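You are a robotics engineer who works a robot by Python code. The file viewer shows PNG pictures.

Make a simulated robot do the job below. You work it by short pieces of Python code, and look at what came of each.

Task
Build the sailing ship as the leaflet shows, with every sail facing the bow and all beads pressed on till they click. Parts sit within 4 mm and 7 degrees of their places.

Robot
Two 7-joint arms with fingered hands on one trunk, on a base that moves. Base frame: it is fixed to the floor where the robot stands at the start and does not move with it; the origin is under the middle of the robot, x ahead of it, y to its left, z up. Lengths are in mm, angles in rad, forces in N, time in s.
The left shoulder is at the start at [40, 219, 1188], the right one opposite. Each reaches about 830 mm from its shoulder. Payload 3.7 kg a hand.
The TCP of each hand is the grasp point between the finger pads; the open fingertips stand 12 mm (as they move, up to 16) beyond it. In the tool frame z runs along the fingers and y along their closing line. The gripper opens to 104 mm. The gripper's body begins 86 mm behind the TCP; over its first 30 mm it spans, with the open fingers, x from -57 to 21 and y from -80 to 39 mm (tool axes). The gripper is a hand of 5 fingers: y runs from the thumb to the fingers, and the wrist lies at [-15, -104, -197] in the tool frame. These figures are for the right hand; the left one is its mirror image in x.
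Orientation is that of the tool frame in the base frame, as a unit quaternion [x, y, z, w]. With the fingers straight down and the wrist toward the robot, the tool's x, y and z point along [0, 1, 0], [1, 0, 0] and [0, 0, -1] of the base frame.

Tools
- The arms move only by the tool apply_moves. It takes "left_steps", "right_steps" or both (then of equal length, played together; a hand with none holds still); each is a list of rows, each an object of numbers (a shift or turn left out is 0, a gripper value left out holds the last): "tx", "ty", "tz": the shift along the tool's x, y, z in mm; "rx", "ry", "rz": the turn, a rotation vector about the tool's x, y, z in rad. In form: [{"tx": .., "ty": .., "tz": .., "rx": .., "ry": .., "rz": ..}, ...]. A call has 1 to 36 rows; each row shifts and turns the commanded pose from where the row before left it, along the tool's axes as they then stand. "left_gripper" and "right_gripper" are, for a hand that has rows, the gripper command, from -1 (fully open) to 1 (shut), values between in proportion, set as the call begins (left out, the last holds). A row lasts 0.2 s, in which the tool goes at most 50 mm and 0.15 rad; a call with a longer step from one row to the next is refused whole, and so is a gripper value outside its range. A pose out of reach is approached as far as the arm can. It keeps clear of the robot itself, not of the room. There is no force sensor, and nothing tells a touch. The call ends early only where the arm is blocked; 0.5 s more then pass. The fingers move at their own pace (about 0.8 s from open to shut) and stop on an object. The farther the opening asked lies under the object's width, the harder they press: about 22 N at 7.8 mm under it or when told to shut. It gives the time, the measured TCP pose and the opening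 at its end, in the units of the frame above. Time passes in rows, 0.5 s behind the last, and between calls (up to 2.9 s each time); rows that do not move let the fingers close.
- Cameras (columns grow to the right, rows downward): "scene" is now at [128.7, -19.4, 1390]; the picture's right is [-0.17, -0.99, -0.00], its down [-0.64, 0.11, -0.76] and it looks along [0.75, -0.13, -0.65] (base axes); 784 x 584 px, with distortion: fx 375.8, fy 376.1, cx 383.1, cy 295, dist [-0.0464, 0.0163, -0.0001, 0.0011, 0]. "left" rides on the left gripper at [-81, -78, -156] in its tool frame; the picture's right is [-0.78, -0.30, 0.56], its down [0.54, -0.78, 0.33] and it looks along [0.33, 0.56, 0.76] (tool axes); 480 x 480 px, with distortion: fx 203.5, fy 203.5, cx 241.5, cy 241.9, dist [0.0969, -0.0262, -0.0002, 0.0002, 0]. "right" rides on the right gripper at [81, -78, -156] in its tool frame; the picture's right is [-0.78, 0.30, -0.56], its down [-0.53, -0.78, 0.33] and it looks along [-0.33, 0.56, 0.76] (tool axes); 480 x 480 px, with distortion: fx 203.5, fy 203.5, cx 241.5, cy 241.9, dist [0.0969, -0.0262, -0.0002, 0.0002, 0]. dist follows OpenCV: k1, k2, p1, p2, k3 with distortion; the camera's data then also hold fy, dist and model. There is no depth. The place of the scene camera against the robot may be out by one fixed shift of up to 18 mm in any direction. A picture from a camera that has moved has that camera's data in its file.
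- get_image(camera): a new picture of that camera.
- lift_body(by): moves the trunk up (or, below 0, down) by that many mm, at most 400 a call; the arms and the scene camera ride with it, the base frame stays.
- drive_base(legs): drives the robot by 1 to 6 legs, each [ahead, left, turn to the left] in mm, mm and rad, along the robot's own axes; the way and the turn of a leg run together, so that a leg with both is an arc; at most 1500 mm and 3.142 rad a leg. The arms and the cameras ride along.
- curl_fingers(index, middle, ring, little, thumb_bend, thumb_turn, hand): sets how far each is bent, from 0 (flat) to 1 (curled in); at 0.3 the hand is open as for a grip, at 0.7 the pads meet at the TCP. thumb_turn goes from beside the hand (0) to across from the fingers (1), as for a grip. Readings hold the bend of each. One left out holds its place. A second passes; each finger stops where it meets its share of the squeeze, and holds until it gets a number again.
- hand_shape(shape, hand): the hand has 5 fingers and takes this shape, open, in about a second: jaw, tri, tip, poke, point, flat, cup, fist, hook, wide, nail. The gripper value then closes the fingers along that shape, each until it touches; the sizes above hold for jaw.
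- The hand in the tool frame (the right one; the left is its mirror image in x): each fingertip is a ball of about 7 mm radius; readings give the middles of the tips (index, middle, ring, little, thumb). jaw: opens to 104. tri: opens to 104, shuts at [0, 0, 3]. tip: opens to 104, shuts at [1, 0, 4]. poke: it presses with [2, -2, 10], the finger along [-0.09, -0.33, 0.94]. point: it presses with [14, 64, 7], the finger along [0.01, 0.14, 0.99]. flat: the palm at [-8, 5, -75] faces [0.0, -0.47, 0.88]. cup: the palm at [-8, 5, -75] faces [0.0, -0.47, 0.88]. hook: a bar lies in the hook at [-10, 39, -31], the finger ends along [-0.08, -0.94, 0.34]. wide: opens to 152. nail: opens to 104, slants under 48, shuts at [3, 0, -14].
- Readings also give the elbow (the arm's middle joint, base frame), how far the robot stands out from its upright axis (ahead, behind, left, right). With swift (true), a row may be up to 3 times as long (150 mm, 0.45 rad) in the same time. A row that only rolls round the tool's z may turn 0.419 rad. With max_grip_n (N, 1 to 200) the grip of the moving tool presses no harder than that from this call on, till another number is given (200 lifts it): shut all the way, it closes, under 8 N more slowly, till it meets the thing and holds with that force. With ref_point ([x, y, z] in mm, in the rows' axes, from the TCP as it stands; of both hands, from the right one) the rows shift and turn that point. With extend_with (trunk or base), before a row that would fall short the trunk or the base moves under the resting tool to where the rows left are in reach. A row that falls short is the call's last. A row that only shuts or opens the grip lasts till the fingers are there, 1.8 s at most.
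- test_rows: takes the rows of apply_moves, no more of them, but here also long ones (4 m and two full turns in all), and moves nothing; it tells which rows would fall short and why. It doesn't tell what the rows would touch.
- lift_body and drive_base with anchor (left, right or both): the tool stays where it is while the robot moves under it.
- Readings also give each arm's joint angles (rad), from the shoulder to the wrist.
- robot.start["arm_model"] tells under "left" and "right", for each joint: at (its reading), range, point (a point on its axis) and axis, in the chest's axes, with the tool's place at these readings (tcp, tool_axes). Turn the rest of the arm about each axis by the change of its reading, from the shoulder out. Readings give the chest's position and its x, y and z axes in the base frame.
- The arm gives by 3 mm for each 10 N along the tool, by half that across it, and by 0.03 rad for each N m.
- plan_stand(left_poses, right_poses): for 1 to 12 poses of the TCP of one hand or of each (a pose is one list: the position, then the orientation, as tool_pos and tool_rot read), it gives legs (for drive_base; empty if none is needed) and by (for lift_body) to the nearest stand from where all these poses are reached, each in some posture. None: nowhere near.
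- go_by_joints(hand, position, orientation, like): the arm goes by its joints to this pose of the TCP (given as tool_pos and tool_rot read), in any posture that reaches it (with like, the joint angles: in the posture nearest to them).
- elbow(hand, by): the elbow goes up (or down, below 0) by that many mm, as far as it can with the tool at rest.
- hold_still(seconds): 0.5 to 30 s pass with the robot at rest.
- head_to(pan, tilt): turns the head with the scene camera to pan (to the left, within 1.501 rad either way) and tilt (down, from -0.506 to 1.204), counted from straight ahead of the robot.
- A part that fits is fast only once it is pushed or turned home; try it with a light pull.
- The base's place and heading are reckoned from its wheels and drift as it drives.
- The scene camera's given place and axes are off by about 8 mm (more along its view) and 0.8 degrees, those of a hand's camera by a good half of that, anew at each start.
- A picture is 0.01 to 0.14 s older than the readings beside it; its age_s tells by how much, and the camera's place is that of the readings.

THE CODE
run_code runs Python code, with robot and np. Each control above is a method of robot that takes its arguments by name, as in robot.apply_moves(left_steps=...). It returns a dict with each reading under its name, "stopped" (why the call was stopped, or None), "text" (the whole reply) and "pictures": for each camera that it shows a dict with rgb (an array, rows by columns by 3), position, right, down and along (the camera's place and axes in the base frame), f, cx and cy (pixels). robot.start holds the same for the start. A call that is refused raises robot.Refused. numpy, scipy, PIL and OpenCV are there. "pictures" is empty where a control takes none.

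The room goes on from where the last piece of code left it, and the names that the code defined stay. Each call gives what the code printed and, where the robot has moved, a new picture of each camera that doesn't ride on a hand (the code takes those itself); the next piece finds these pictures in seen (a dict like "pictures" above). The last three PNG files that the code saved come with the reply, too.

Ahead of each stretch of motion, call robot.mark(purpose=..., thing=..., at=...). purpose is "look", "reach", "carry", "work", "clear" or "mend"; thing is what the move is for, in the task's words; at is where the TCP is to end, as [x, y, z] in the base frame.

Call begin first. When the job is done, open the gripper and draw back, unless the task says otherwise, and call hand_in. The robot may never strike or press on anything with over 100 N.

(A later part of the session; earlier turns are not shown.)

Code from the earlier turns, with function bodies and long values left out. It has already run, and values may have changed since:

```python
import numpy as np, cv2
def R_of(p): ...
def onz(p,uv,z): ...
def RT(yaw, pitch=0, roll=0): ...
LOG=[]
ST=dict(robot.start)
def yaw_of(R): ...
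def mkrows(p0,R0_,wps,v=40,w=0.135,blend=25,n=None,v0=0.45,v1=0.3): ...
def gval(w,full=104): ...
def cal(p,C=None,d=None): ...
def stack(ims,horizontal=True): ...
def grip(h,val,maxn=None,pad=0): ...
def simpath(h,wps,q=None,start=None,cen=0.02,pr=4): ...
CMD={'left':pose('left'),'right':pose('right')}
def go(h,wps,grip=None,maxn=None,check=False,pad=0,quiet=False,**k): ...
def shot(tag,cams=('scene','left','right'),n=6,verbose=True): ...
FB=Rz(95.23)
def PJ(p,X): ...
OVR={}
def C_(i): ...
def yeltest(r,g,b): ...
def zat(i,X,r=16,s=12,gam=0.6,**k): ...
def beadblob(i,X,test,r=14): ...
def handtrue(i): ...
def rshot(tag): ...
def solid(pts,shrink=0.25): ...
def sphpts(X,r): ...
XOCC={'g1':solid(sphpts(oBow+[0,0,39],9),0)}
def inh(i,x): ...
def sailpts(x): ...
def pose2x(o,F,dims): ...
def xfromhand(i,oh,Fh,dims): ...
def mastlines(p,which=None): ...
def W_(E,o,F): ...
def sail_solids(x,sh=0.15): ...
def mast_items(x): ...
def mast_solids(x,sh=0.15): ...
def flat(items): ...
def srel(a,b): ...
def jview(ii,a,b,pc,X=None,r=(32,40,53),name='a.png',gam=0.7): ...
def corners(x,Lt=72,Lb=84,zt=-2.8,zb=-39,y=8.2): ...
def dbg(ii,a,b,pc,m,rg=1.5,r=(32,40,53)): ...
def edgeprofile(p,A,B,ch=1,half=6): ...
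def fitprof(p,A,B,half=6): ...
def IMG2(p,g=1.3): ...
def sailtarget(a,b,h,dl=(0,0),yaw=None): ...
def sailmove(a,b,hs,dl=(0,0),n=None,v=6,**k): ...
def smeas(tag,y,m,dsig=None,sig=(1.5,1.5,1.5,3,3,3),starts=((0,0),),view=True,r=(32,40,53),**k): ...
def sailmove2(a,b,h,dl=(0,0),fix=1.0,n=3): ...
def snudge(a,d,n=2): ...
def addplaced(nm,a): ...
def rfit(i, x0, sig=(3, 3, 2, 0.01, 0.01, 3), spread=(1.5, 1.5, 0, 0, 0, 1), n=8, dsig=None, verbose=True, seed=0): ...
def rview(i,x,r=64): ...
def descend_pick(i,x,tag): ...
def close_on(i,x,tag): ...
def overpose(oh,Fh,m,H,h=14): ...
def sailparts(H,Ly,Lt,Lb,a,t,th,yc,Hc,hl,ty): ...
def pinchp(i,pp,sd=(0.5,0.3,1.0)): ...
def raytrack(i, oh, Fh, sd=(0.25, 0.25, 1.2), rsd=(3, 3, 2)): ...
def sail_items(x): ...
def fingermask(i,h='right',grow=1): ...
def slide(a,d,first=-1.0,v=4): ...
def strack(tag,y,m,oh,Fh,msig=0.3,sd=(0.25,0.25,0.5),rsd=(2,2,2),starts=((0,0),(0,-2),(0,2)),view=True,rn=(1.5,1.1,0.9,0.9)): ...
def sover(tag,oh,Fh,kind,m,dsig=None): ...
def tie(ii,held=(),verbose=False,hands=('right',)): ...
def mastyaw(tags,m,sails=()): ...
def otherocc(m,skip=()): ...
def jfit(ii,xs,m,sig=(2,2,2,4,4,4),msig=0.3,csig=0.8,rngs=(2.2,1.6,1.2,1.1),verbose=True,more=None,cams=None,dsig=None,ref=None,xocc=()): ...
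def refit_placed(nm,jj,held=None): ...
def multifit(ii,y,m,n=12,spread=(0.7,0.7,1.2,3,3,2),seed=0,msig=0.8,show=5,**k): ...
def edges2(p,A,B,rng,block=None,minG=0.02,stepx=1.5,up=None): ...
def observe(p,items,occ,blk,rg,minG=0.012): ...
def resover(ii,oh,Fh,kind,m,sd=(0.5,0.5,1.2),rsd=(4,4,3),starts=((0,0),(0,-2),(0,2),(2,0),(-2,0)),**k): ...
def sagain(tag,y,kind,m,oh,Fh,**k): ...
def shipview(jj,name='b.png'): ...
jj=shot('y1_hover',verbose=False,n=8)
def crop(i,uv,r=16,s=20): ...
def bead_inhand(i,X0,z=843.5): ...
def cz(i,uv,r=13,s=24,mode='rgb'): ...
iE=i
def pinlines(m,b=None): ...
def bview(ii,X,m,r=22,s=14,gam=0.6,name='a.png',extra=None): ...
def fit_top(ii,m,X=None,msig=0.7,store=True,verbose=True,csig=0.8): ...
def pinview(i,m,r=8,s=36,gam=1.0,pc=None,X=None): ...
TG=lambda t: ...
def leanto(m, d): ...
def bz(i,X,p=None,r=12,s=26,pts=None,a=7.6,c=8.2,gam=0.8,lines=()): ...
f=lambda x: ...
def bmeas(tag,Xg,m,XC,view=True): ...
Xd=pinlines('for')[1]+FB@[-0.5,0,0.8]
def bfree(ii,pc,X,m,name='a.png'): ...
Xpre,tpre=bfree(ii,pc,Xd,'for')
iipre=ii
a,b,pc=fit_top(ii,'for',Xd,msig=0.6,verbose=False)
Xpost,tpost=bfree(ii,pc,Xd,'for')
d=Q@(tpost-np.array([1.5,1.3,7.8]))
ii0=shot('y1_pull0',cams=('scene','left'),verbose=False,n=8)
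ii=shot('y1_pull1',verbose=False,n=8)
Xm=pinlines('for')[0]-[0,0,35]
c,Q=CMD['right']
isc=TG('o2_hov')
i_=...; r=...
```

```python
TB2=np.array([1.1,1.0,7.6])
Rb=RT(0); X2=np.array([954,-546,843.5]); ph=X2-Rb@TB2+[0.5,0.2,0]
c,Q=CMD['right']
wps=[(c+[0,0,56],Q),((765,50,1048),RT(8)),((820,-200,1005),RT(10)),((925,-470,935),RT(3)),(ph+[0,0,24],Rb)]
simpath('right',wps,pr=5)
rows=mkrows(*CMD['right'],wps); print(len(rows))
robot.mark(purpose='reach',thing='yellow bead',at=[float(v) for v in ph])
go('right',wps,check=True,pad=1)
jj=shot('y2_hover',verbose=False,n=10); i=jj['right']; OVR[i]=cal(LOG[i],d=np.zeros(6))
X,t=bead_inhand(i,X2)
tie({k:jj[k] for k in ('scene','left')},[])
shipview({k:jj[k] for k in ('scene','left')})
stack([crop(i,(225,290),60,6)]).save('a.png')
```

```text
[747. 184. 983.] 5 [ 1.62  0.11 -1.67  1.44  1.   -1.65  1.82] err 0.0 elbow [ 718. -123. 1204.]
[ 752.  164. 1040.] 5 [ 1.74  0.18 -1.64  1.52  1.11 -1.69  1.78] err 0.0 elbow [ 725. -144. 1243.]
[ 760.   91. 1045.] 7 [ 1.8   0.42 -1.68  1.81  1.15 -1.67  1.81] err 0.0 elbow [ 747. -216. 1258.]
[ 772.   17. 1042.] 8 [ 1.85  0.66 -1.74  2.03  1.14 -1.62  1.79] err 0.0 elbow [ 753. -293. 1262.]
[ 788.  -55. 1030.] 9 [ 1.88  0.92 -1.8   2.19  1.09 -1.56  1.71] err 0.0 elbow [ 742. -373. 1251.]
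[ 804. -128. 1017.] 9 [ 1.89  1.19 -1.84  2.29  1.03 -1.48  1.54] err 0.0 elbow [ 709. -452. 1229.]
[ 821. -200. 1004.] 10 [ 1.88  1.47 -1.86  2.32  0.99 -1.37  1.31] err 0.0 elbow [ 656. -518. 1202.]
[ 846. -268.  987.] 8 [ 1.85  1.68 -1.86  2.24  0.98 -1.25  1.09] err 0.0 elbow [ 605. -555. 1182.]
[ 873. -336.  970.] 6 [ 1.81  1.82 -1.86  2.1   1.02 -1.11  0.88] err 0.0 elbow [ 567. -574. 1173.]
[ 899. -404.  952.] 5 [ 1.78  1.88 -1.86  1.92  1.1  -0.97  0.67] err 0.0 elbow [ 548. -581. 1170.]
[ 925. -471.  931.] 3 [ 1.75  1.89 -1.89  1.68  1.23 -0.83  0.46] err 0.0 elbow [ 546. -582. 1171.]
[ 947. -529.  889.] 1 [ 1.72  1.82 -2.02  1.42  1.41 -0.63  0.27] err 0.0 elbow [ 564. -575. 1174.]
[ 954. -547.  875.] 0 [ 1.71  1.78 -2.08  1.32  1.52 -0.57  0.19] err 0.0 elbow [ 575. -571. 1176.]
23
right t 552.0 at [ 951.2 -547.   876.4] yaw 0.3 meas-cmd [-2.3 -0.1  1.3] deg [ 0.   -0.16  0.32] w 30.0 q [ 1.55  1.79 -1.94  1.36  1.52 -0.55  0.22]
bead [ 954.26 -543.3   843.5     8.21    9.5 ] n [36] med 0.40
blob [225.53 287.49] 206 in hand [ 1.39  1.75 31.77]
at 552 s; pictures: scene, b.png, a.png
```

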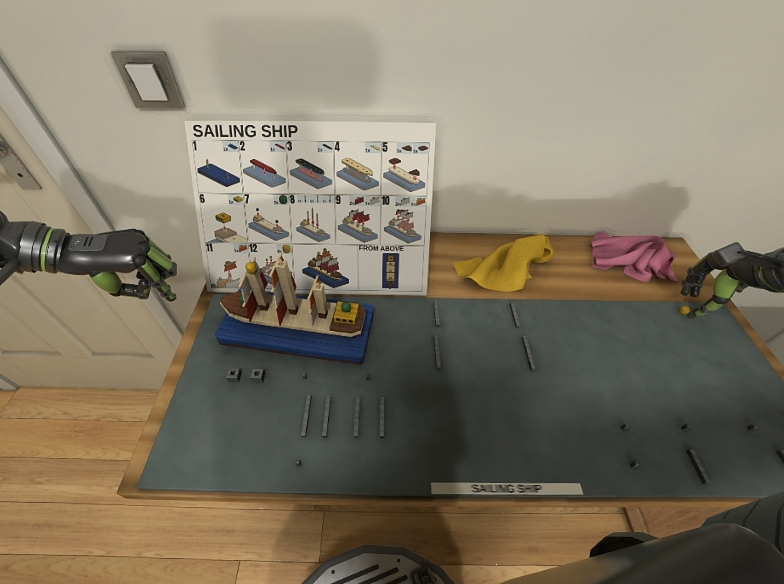

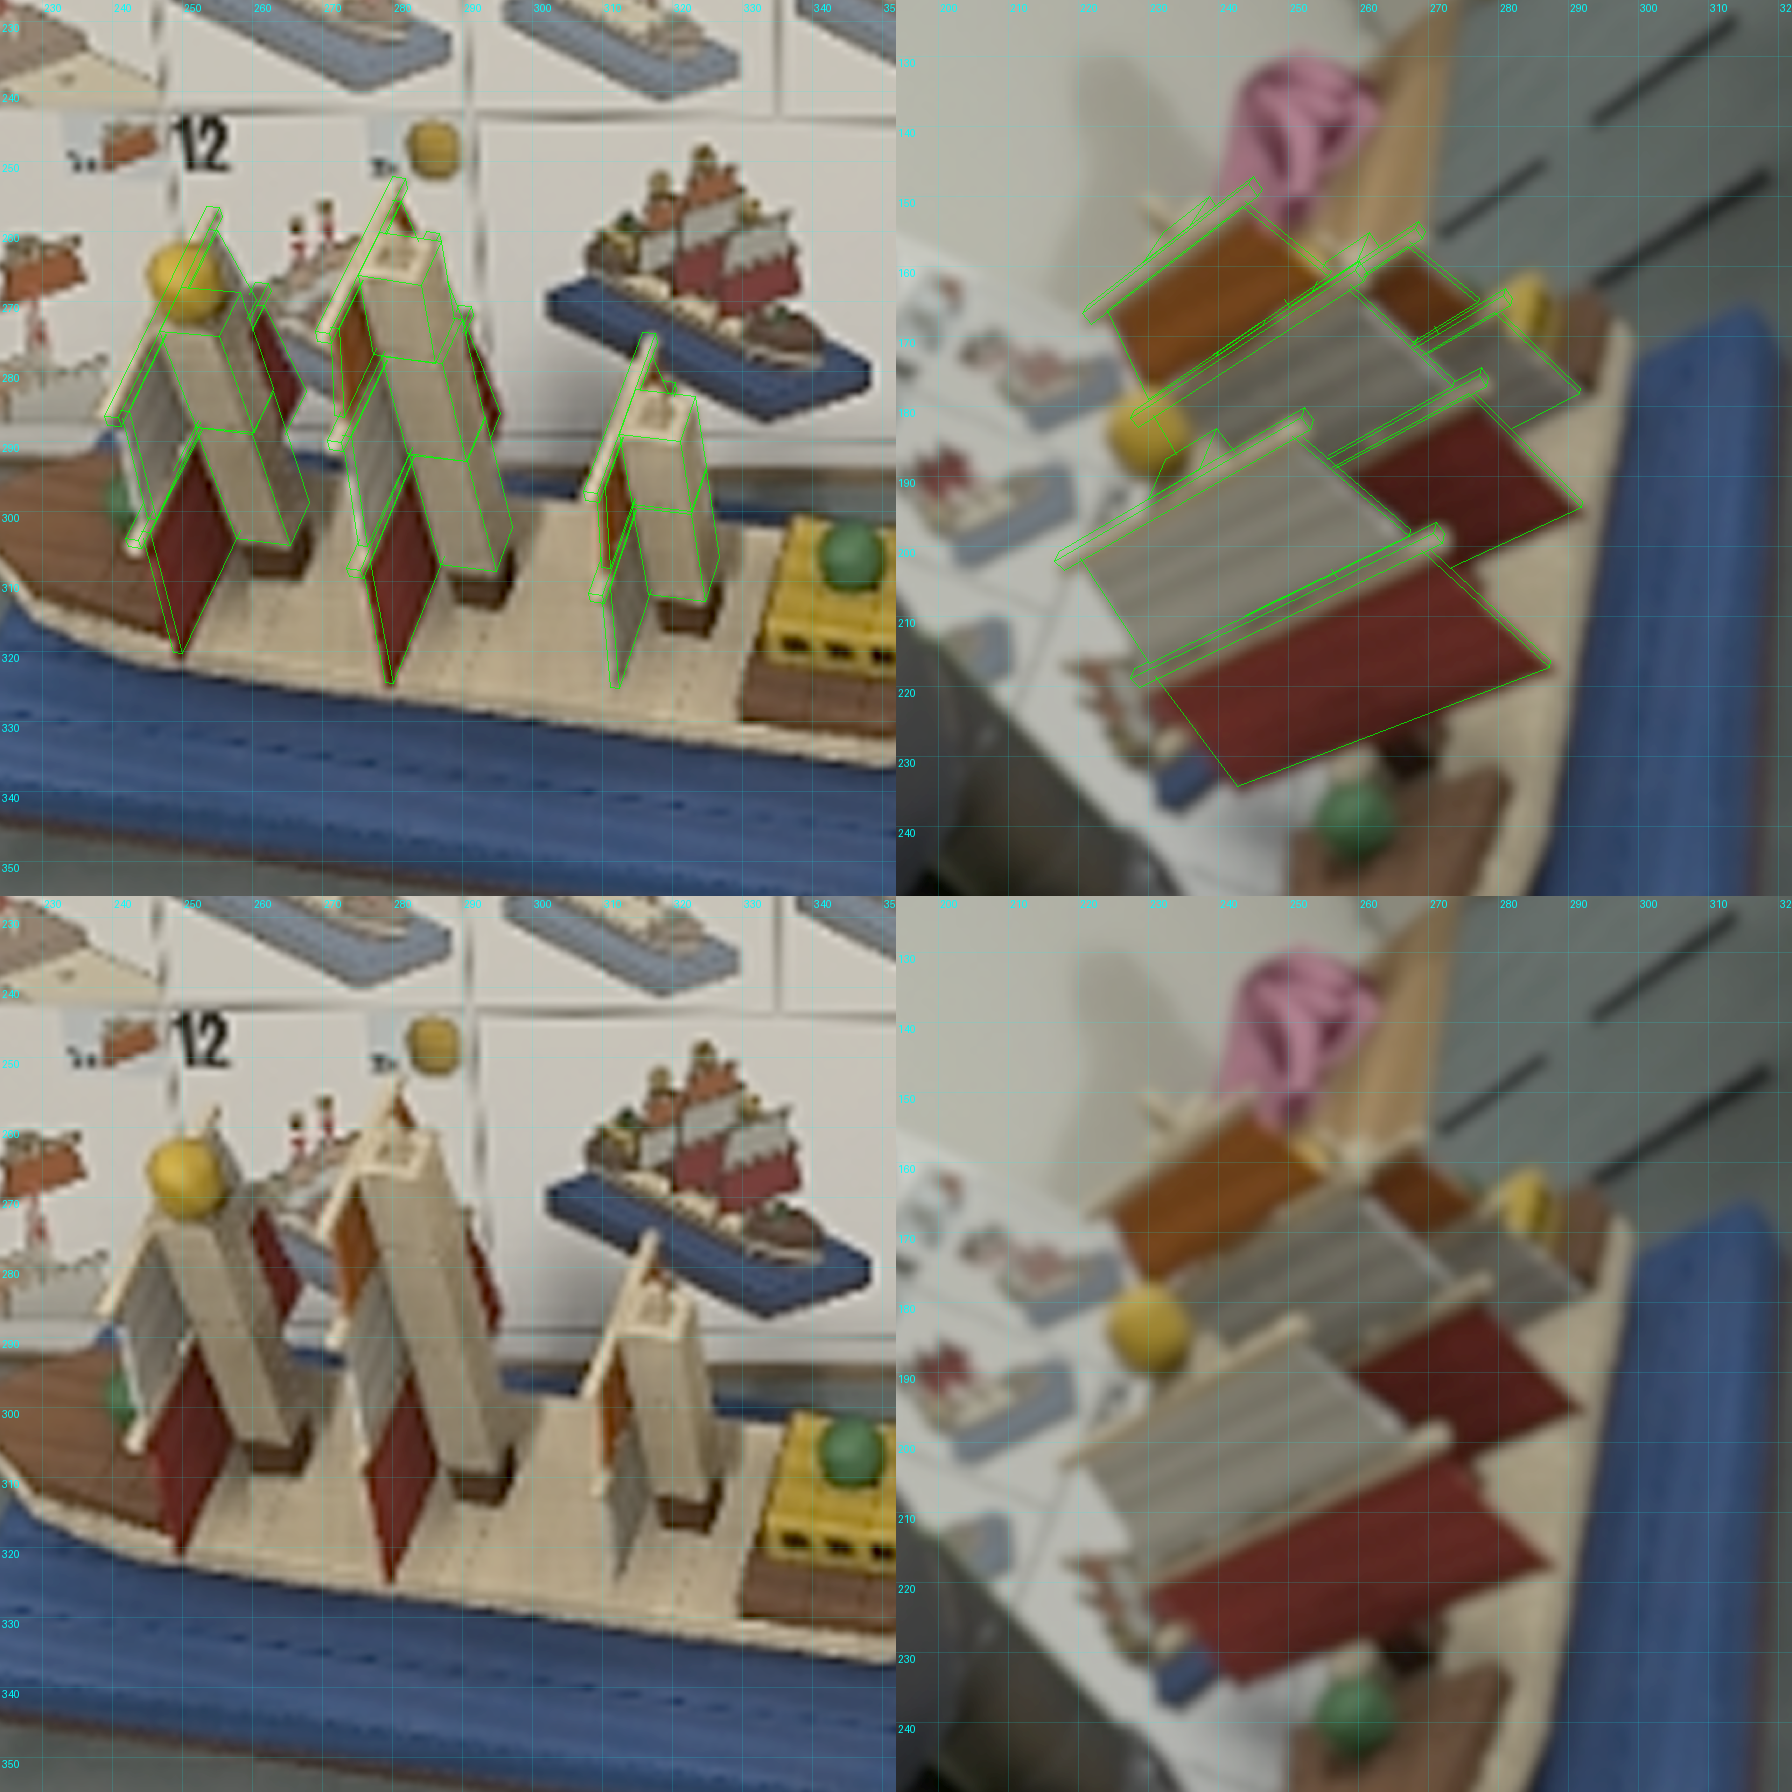

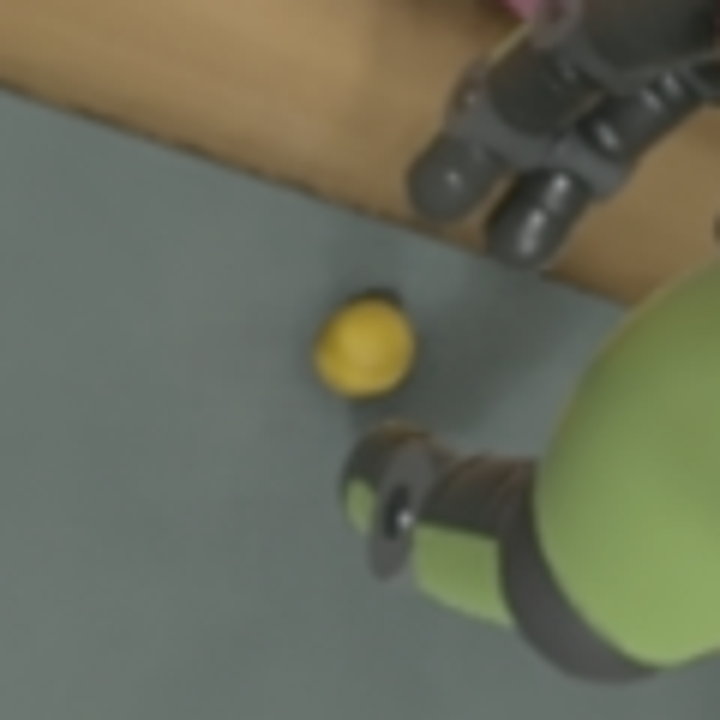

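```python
c,Q=CMD['right']; d=Q@(t-TB2); print(d)
go('right',[(c+np.r_[d[:2],-8],Q),(c+d,Q)],pad=1,blend=4)
i=rshot('y2_down'); X,t=bead_inhand(i,X); print(ST['right_fingertips'])
stack([crop(i,(237,290),40,10),crop(iE,(237,290),40,10)]).save('a.png')
```

```text
[  0.74811772   0.2898298  -24.17388619]
right t 552.9 at [ 952.  -547.5  850.8] yaw 0.3 meas-cmd [-2.2 -0.9 -0.1] deg [ 0.   -0.16  0.32] w 29.7 q [ 1.52  1.75 -2.01  1.32  1.57 -0.45  0.21]
bead [ 952.54 -545.96  843.5     8.21    9.5 ] n [36] med 0.44
blob [237.41 283.98] 259 in hand [1.88 0.88 7.32]
[[8.5, 23.8, 3.9], [-9.3, 22.4, 4.7], [-25.2, -7.2, -55.3], [-37.0, -8.2, -61.8], [0.8, -24.6, 2.3]]
at 553 s; pictures: scene, a.png
```

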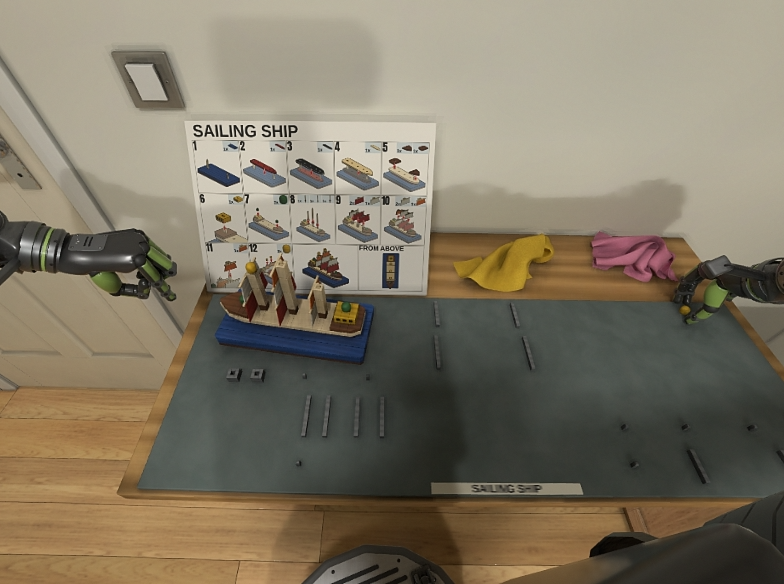

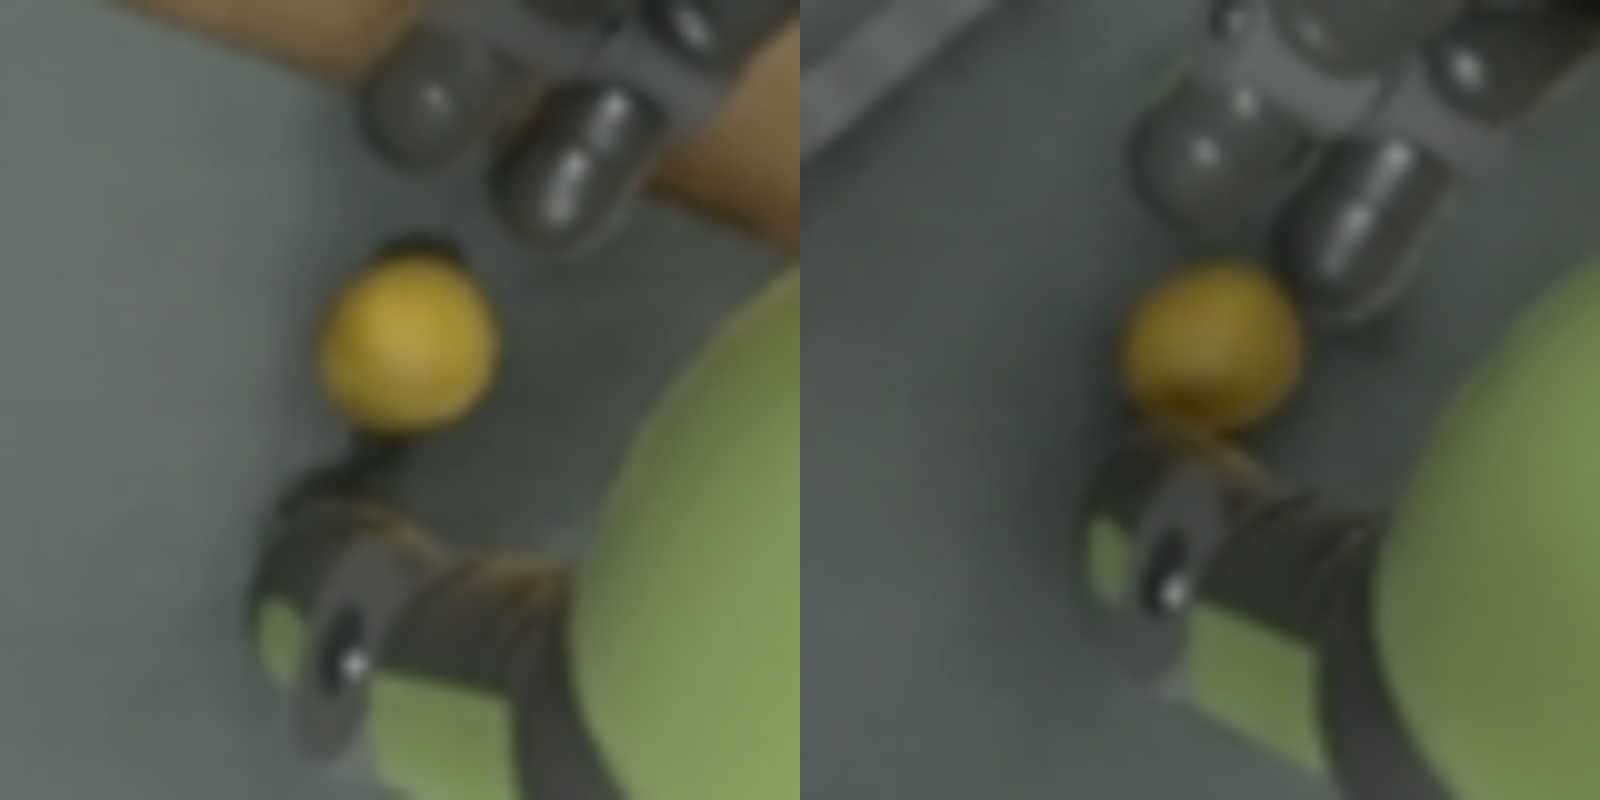

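```python
iE2=i
grip('right',1.0,6,pad=1)
i=rshot('y2_closed'); X,t=bead_inhand(i,X)
L=[(iE2,(237.4,284.2)),(i,(237.4,284.2)),(TG('y1_closed3')['right'],(237.4,284.2))]
stack([stack([cz(i_,uv) for i_,uv in L]),stack([crop(i_,(237,290),39,8) for i_,uv in L])],horizontal=False).save('a.png')
stack([stack([pinview(jj['scene'],m),pinview(jj['left'],m),pinview(TG('y1_hover')['scene'],m)]) for m in ('miz','mai')],horizontal=False).save('b.png')
```

```text
right [ 952.1 -547.4  850.9] yaw 0.3 z-axis [ 0.003  0.    -1.   ] w 4.1 q [ 1.52  1.75 -2.01  1.32  1.57 -0.45  0.21] elbow [581.1, -570.1, 1179.0]
t 554.4 stopped None chest [294.1, -122.7, 1187.0]
[[8.6, 10.1, 5.1], [-8.9, 9.6, 3.7], [-25.6, -7.3, -58.5], [-36.4, -7.7, -64.7], [-1.0, -11.0, 2.7]]
bead [ 954.61 -546.27  843.5     8.2     9.5 ] n [35] med 0.77
blob [238.54 282.23] 222 in hand [1.43 2.88 7.38]
at 554 s; pictures: scene, a.png, b.png
```

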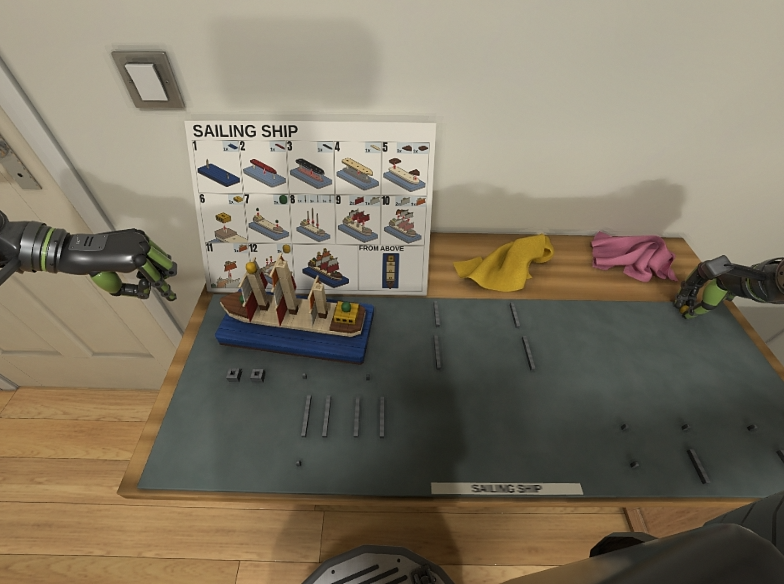

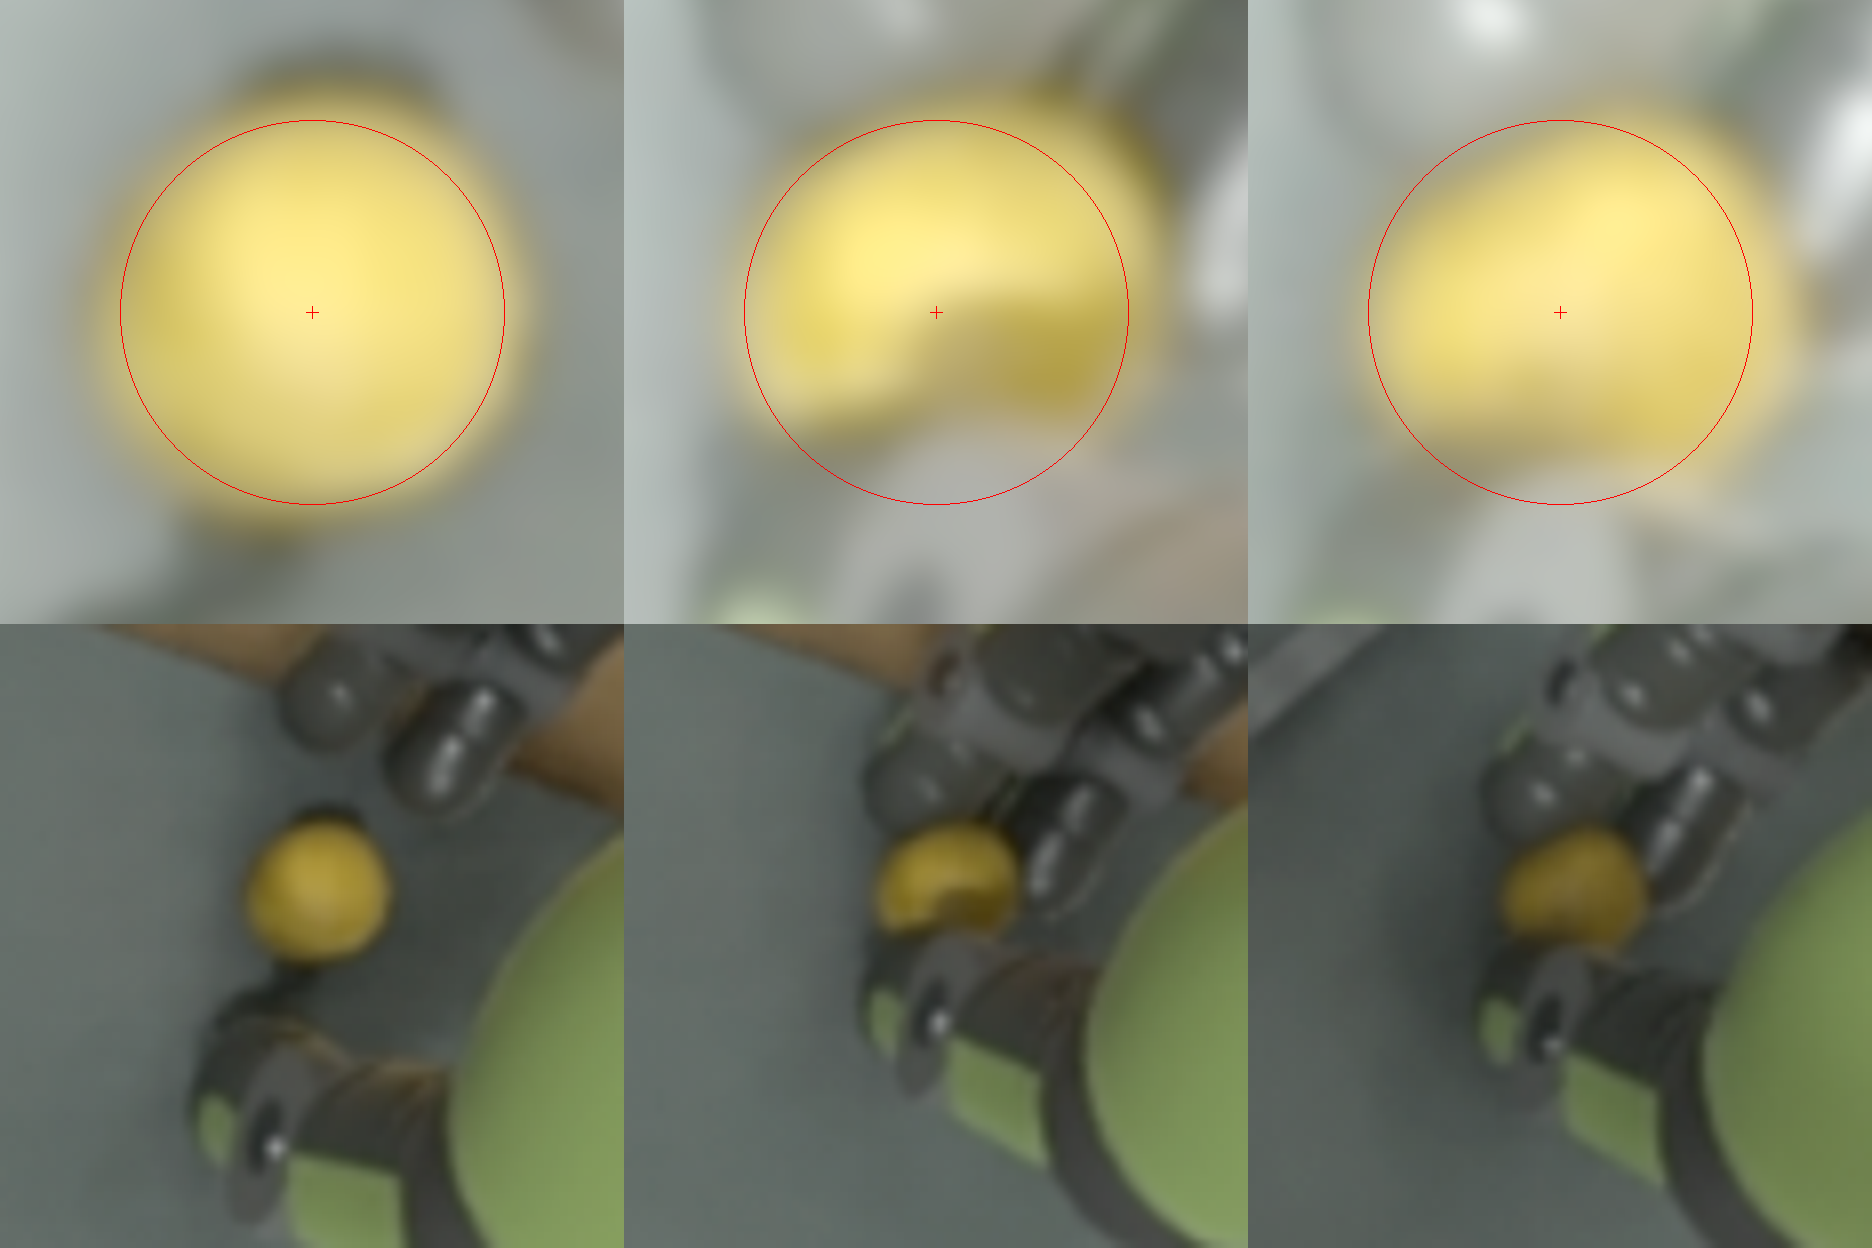

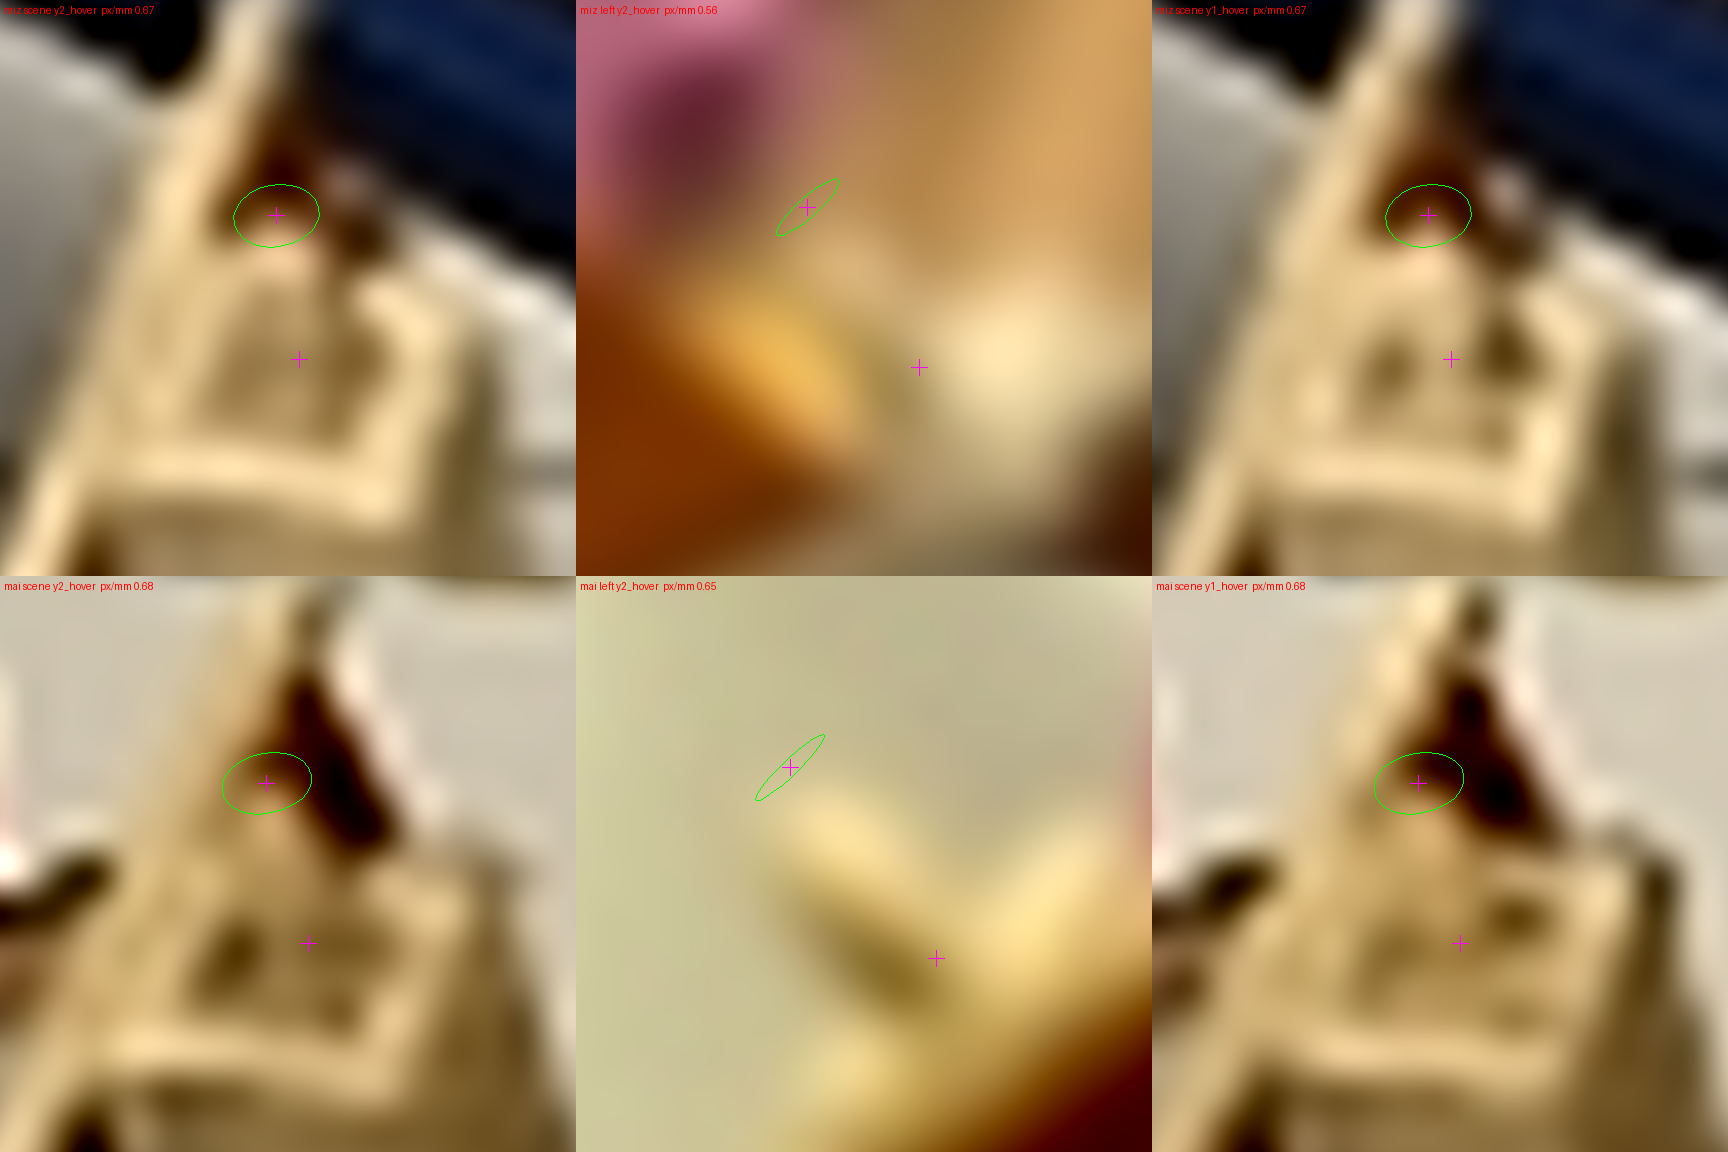

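```python
leanto('miz',[0.2,0.1]); leanto('mai',[0.4,0.0])
TBh=np.array([1.7,2.2,5.8]); m='miz'
Rt=RT(5); tgt=pinlines(m)[1]+[0,0,8+9]
pt=tgt-Rt@TBh-np.array([-2.0,-2.0,-2.0]); print(pt)
c,Q=CMD['right']
wps=[(c+[0,0,40],Q),((915,-460,945),RT(4)),((820,-200,1000),RT(10)),((770,10,1018),RT(7)),(pt+[0,-4,18],Rt),(pt,Rt)]
simpath('right',wps,pr=6)
robot.mark(purpose='carry',thing='yellow bead',at=[float(v) for v in pt])
go('right',wps,check=True,pad=1)
print(ST['right_fingertips'],ST['right_width'])
ii=shot('y2_over',verbose=False,n=12); tie(ii,[sphpts(tgt,11)])
p_,R_=handtrue(ii['right']); X=p_+R_@TBh
a,b,pc=fit_top(ii,m,X,msig=0.15); print(np.round(FB.T@(X-pinlines(m)[1]),2))
p0,p1=pinlines(m)
stack([stack([bz(i_,X,p,r=18,s=17,lines=[[p0,p1]]) for i_,p in zip(ii.values(),pc)]),stack([zat(i_,X,r=18,s=17,gam=0.6) for i_ in ii.values()])],horizontal=False).save('a.png')
print([np.round(PJ(p,X)[0],2) for p in pc])
```

```text
[756.06294445  82.9490335  988.0936793 ]
[ 952. -547.  851.] 0 [ 1.51  1.74 -2.02  1.31  1.59 -0.45  0.2 ] err 0.0 elbow [ 586. -570. 1181.]
[ 936. -507.  916.] 2 [ 1.53  1.85 -1.78  1.56  1.36 -0.7   0.37] err 0.0 elbow [ 554. -583. 1186.]
[ 905. -431.  951.] 5 [ 1.53  1.89 -1.67  1.86  1.19 -0.87  0.61] err 0.0 elbow [ 543. -587. 1189.]
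[ 874. -348.  969.] 7 [ 1.54  1.83 -1.62  2.09  1.05 -1.04  0.88] err 0.0 elbow [ 563. -580. 1188.]
[ 844. -265.  986.] 8 [ 1.56  1.66 -1.58  2.25  0.99 -1.24  1.12] err 0.0 elbow [ 609. -557. 1187.]
[ 816. -181. 1001.] 10 [ 1.59  1.4  -1.54  2.32  0.97 -1.45  1.36] err 0.0 elbow [ 674. -504. 1189.]
[ 795.  -94. 1009.] 8 [ 1.62  1.06 -1.55  2.26  0.98 -1.63  1.6 ] err 0.0 elbow [ 734. -415. 1196.]
[ 774.   -7. 1016.] 7 [ 1.67  0.73 -1.6   2.1   1.02 -1.72  1.77] err 0.0 elbow [ 759. -315. 1212.]
[ 757.   77. 1001.] 5 [ 1.69  0.44 -1.67  1.86  1.05 -1.7   1.88] err 0.0 elbow [ 754. -222. 1220.]
[756.  83. 988.] 5 [ 1.68  0.41 -1.71  1.84  1.03 -1.67  1.9 ] err 0.0 elbow [ 752. -215. 1217.]
right t 559.9 at [753.9  81.7 986.8] yaw 4.9 meas-cmd [-2.2 -1.2 -1.3] deg [ 0.18 -0.32 -0.06] w 4.9 q [ 1.61  0.43 -1.63  1.87  0.97 -1.74  1.89]
[[9.0, 10.2, 4.2], [-8.9, 9.6, 3.7], [-24.7, -5.2, -64.0], [-36.4, -6.1, -68.7], [-1.0, -11.0, 2.7]] 4.9
n [127, 45, 209] med [0.25, 0.26, 0.33] score 182 mast d [0.02 0.02 0.01] cam d [-0.17 -0.26  1.17 -0.83  0.3   0.14] sd [0.33 0.18 0.32 0.62 0.85 0.48]
[182, 182, 182] sail top - old [ 0.19  0.21 -0.  ] sail top - mast shoulder [ 0.14  0.1  -1.05] pin top [756.14  82.81 963.3 ] - old [-0.03 -0.03  0.01]
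[-0.45 -1.78 17.29]
[array([318.36, 273.7 ]), array([246.19, 146.27]), array([238.56, 282.46])]
at 560 s; pictures: scene, a.png
```

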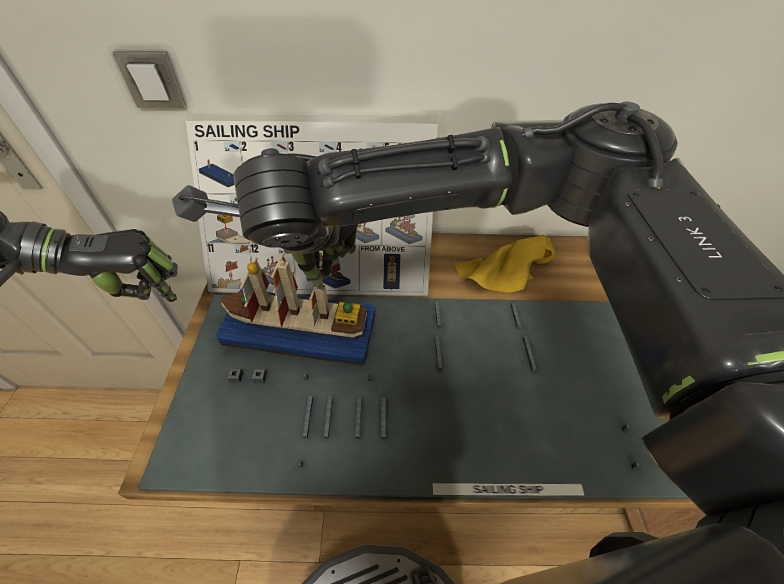

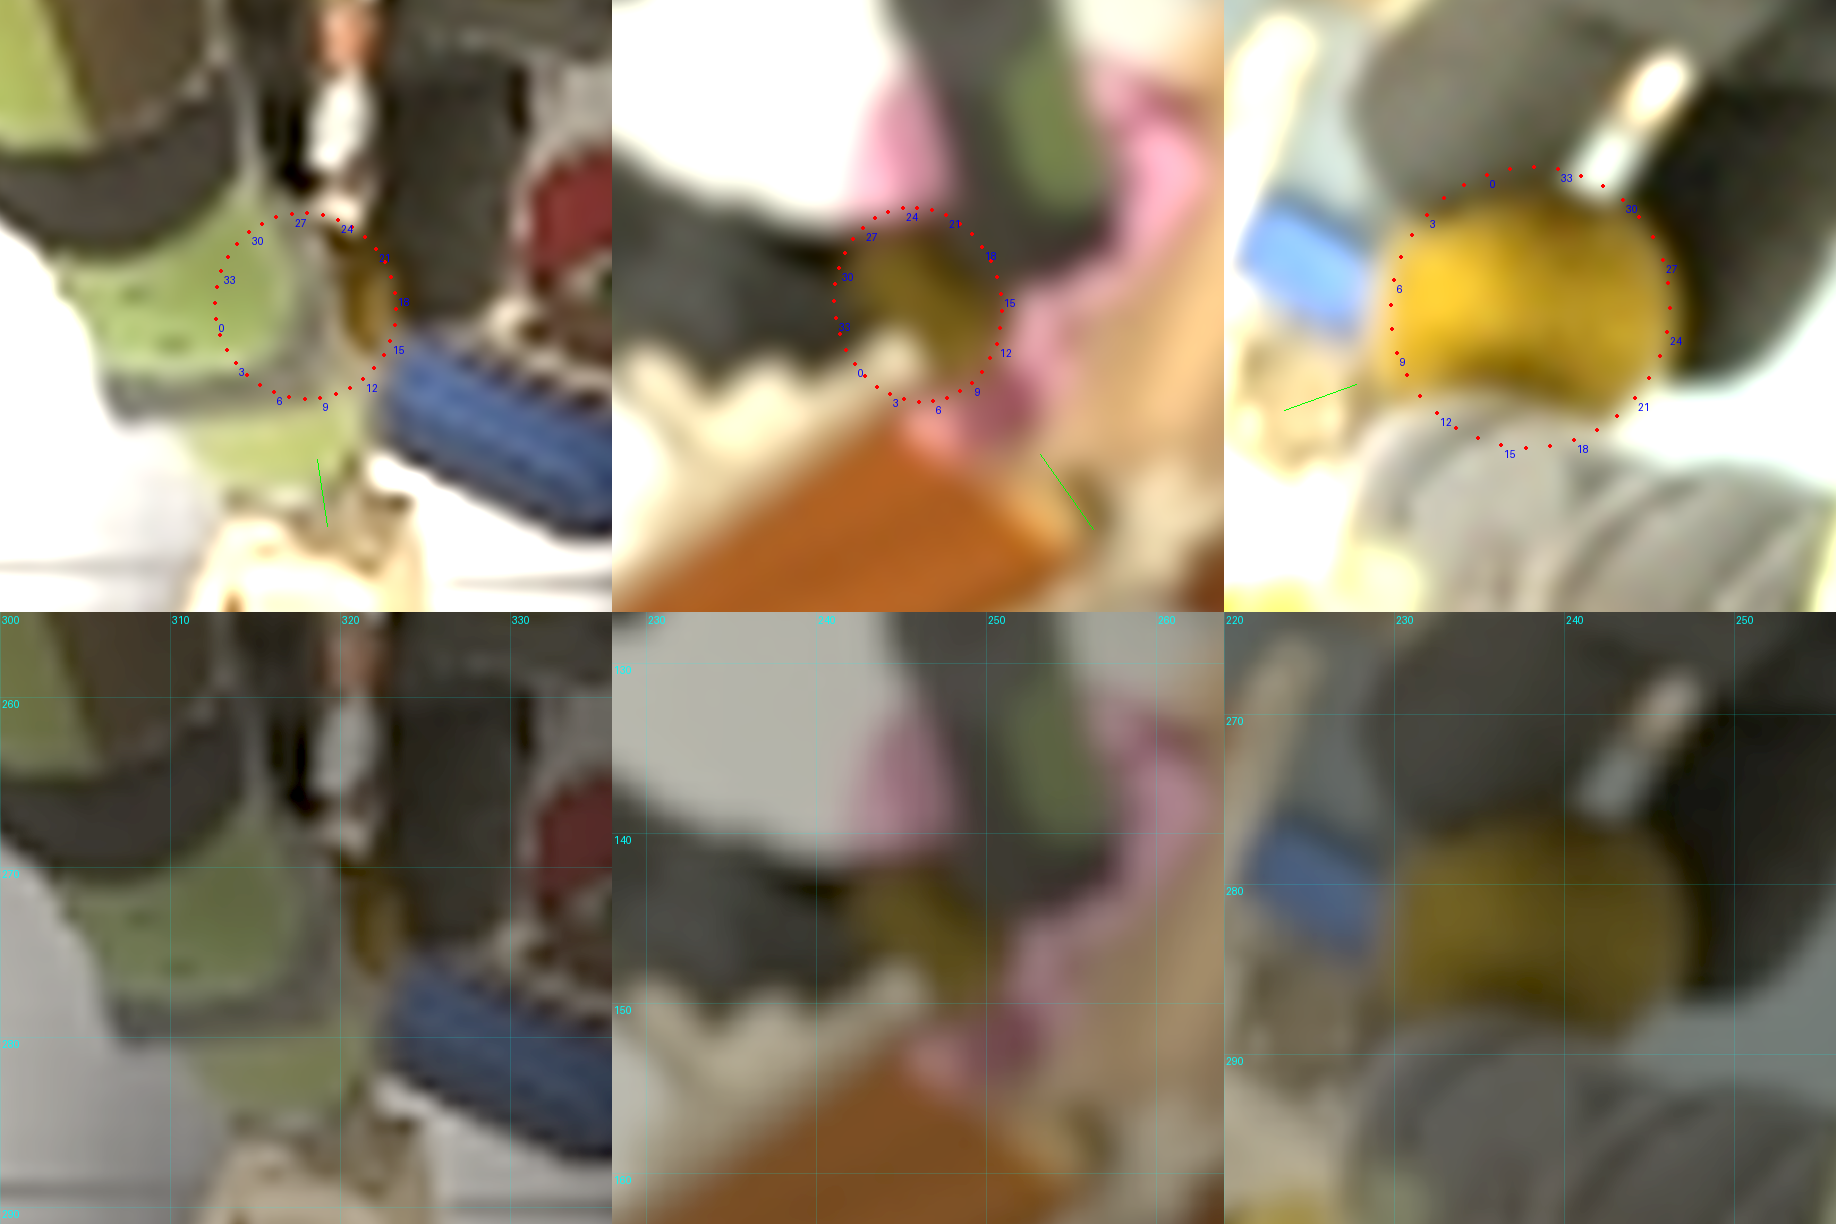

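```python
X=X+FB@[0,0.35,0]; XC=R_of(pc[2])@(X-pc[2]['position'])
c,Q=CMD['right']; d=np.array([0.45,1.4,-6.5])
go('right',[(c+FB@[d[0],d[1],-2.5],Q),(c+FB@d,Q)],v=3,v0=0.6,v1=0.6,blend=1,pad=1)
X,ii,pc,a=bmeas('y2_pin',X+FB@d,m,XC)
```

```text
right t 561.2 at [752.5  81.6 981.1] yaw 4.9 meas-cmd [-2.1 -1.7 -0.5] deg [ 0.18 -0.32 -0.06] w 4.9 q [ 1.6   0.42 -1.63  1.87  0.96 -1.74  1.9 ]
bead - pin top [ 0.77  1.99 15.25] | sail top - shoulder [-0.16  0.34 -1.08] cam d [[0.2, -0.1, 0.1], [0.3, -0.5, 0.2], [-0.4, 0.8, -0.4]] [[9.0, 10.2, 4.2], [-8.9, 9.6, 3.7], [-1.0, -11.0, 2.7]]
at 561 s; pictures: scene, a.png
```

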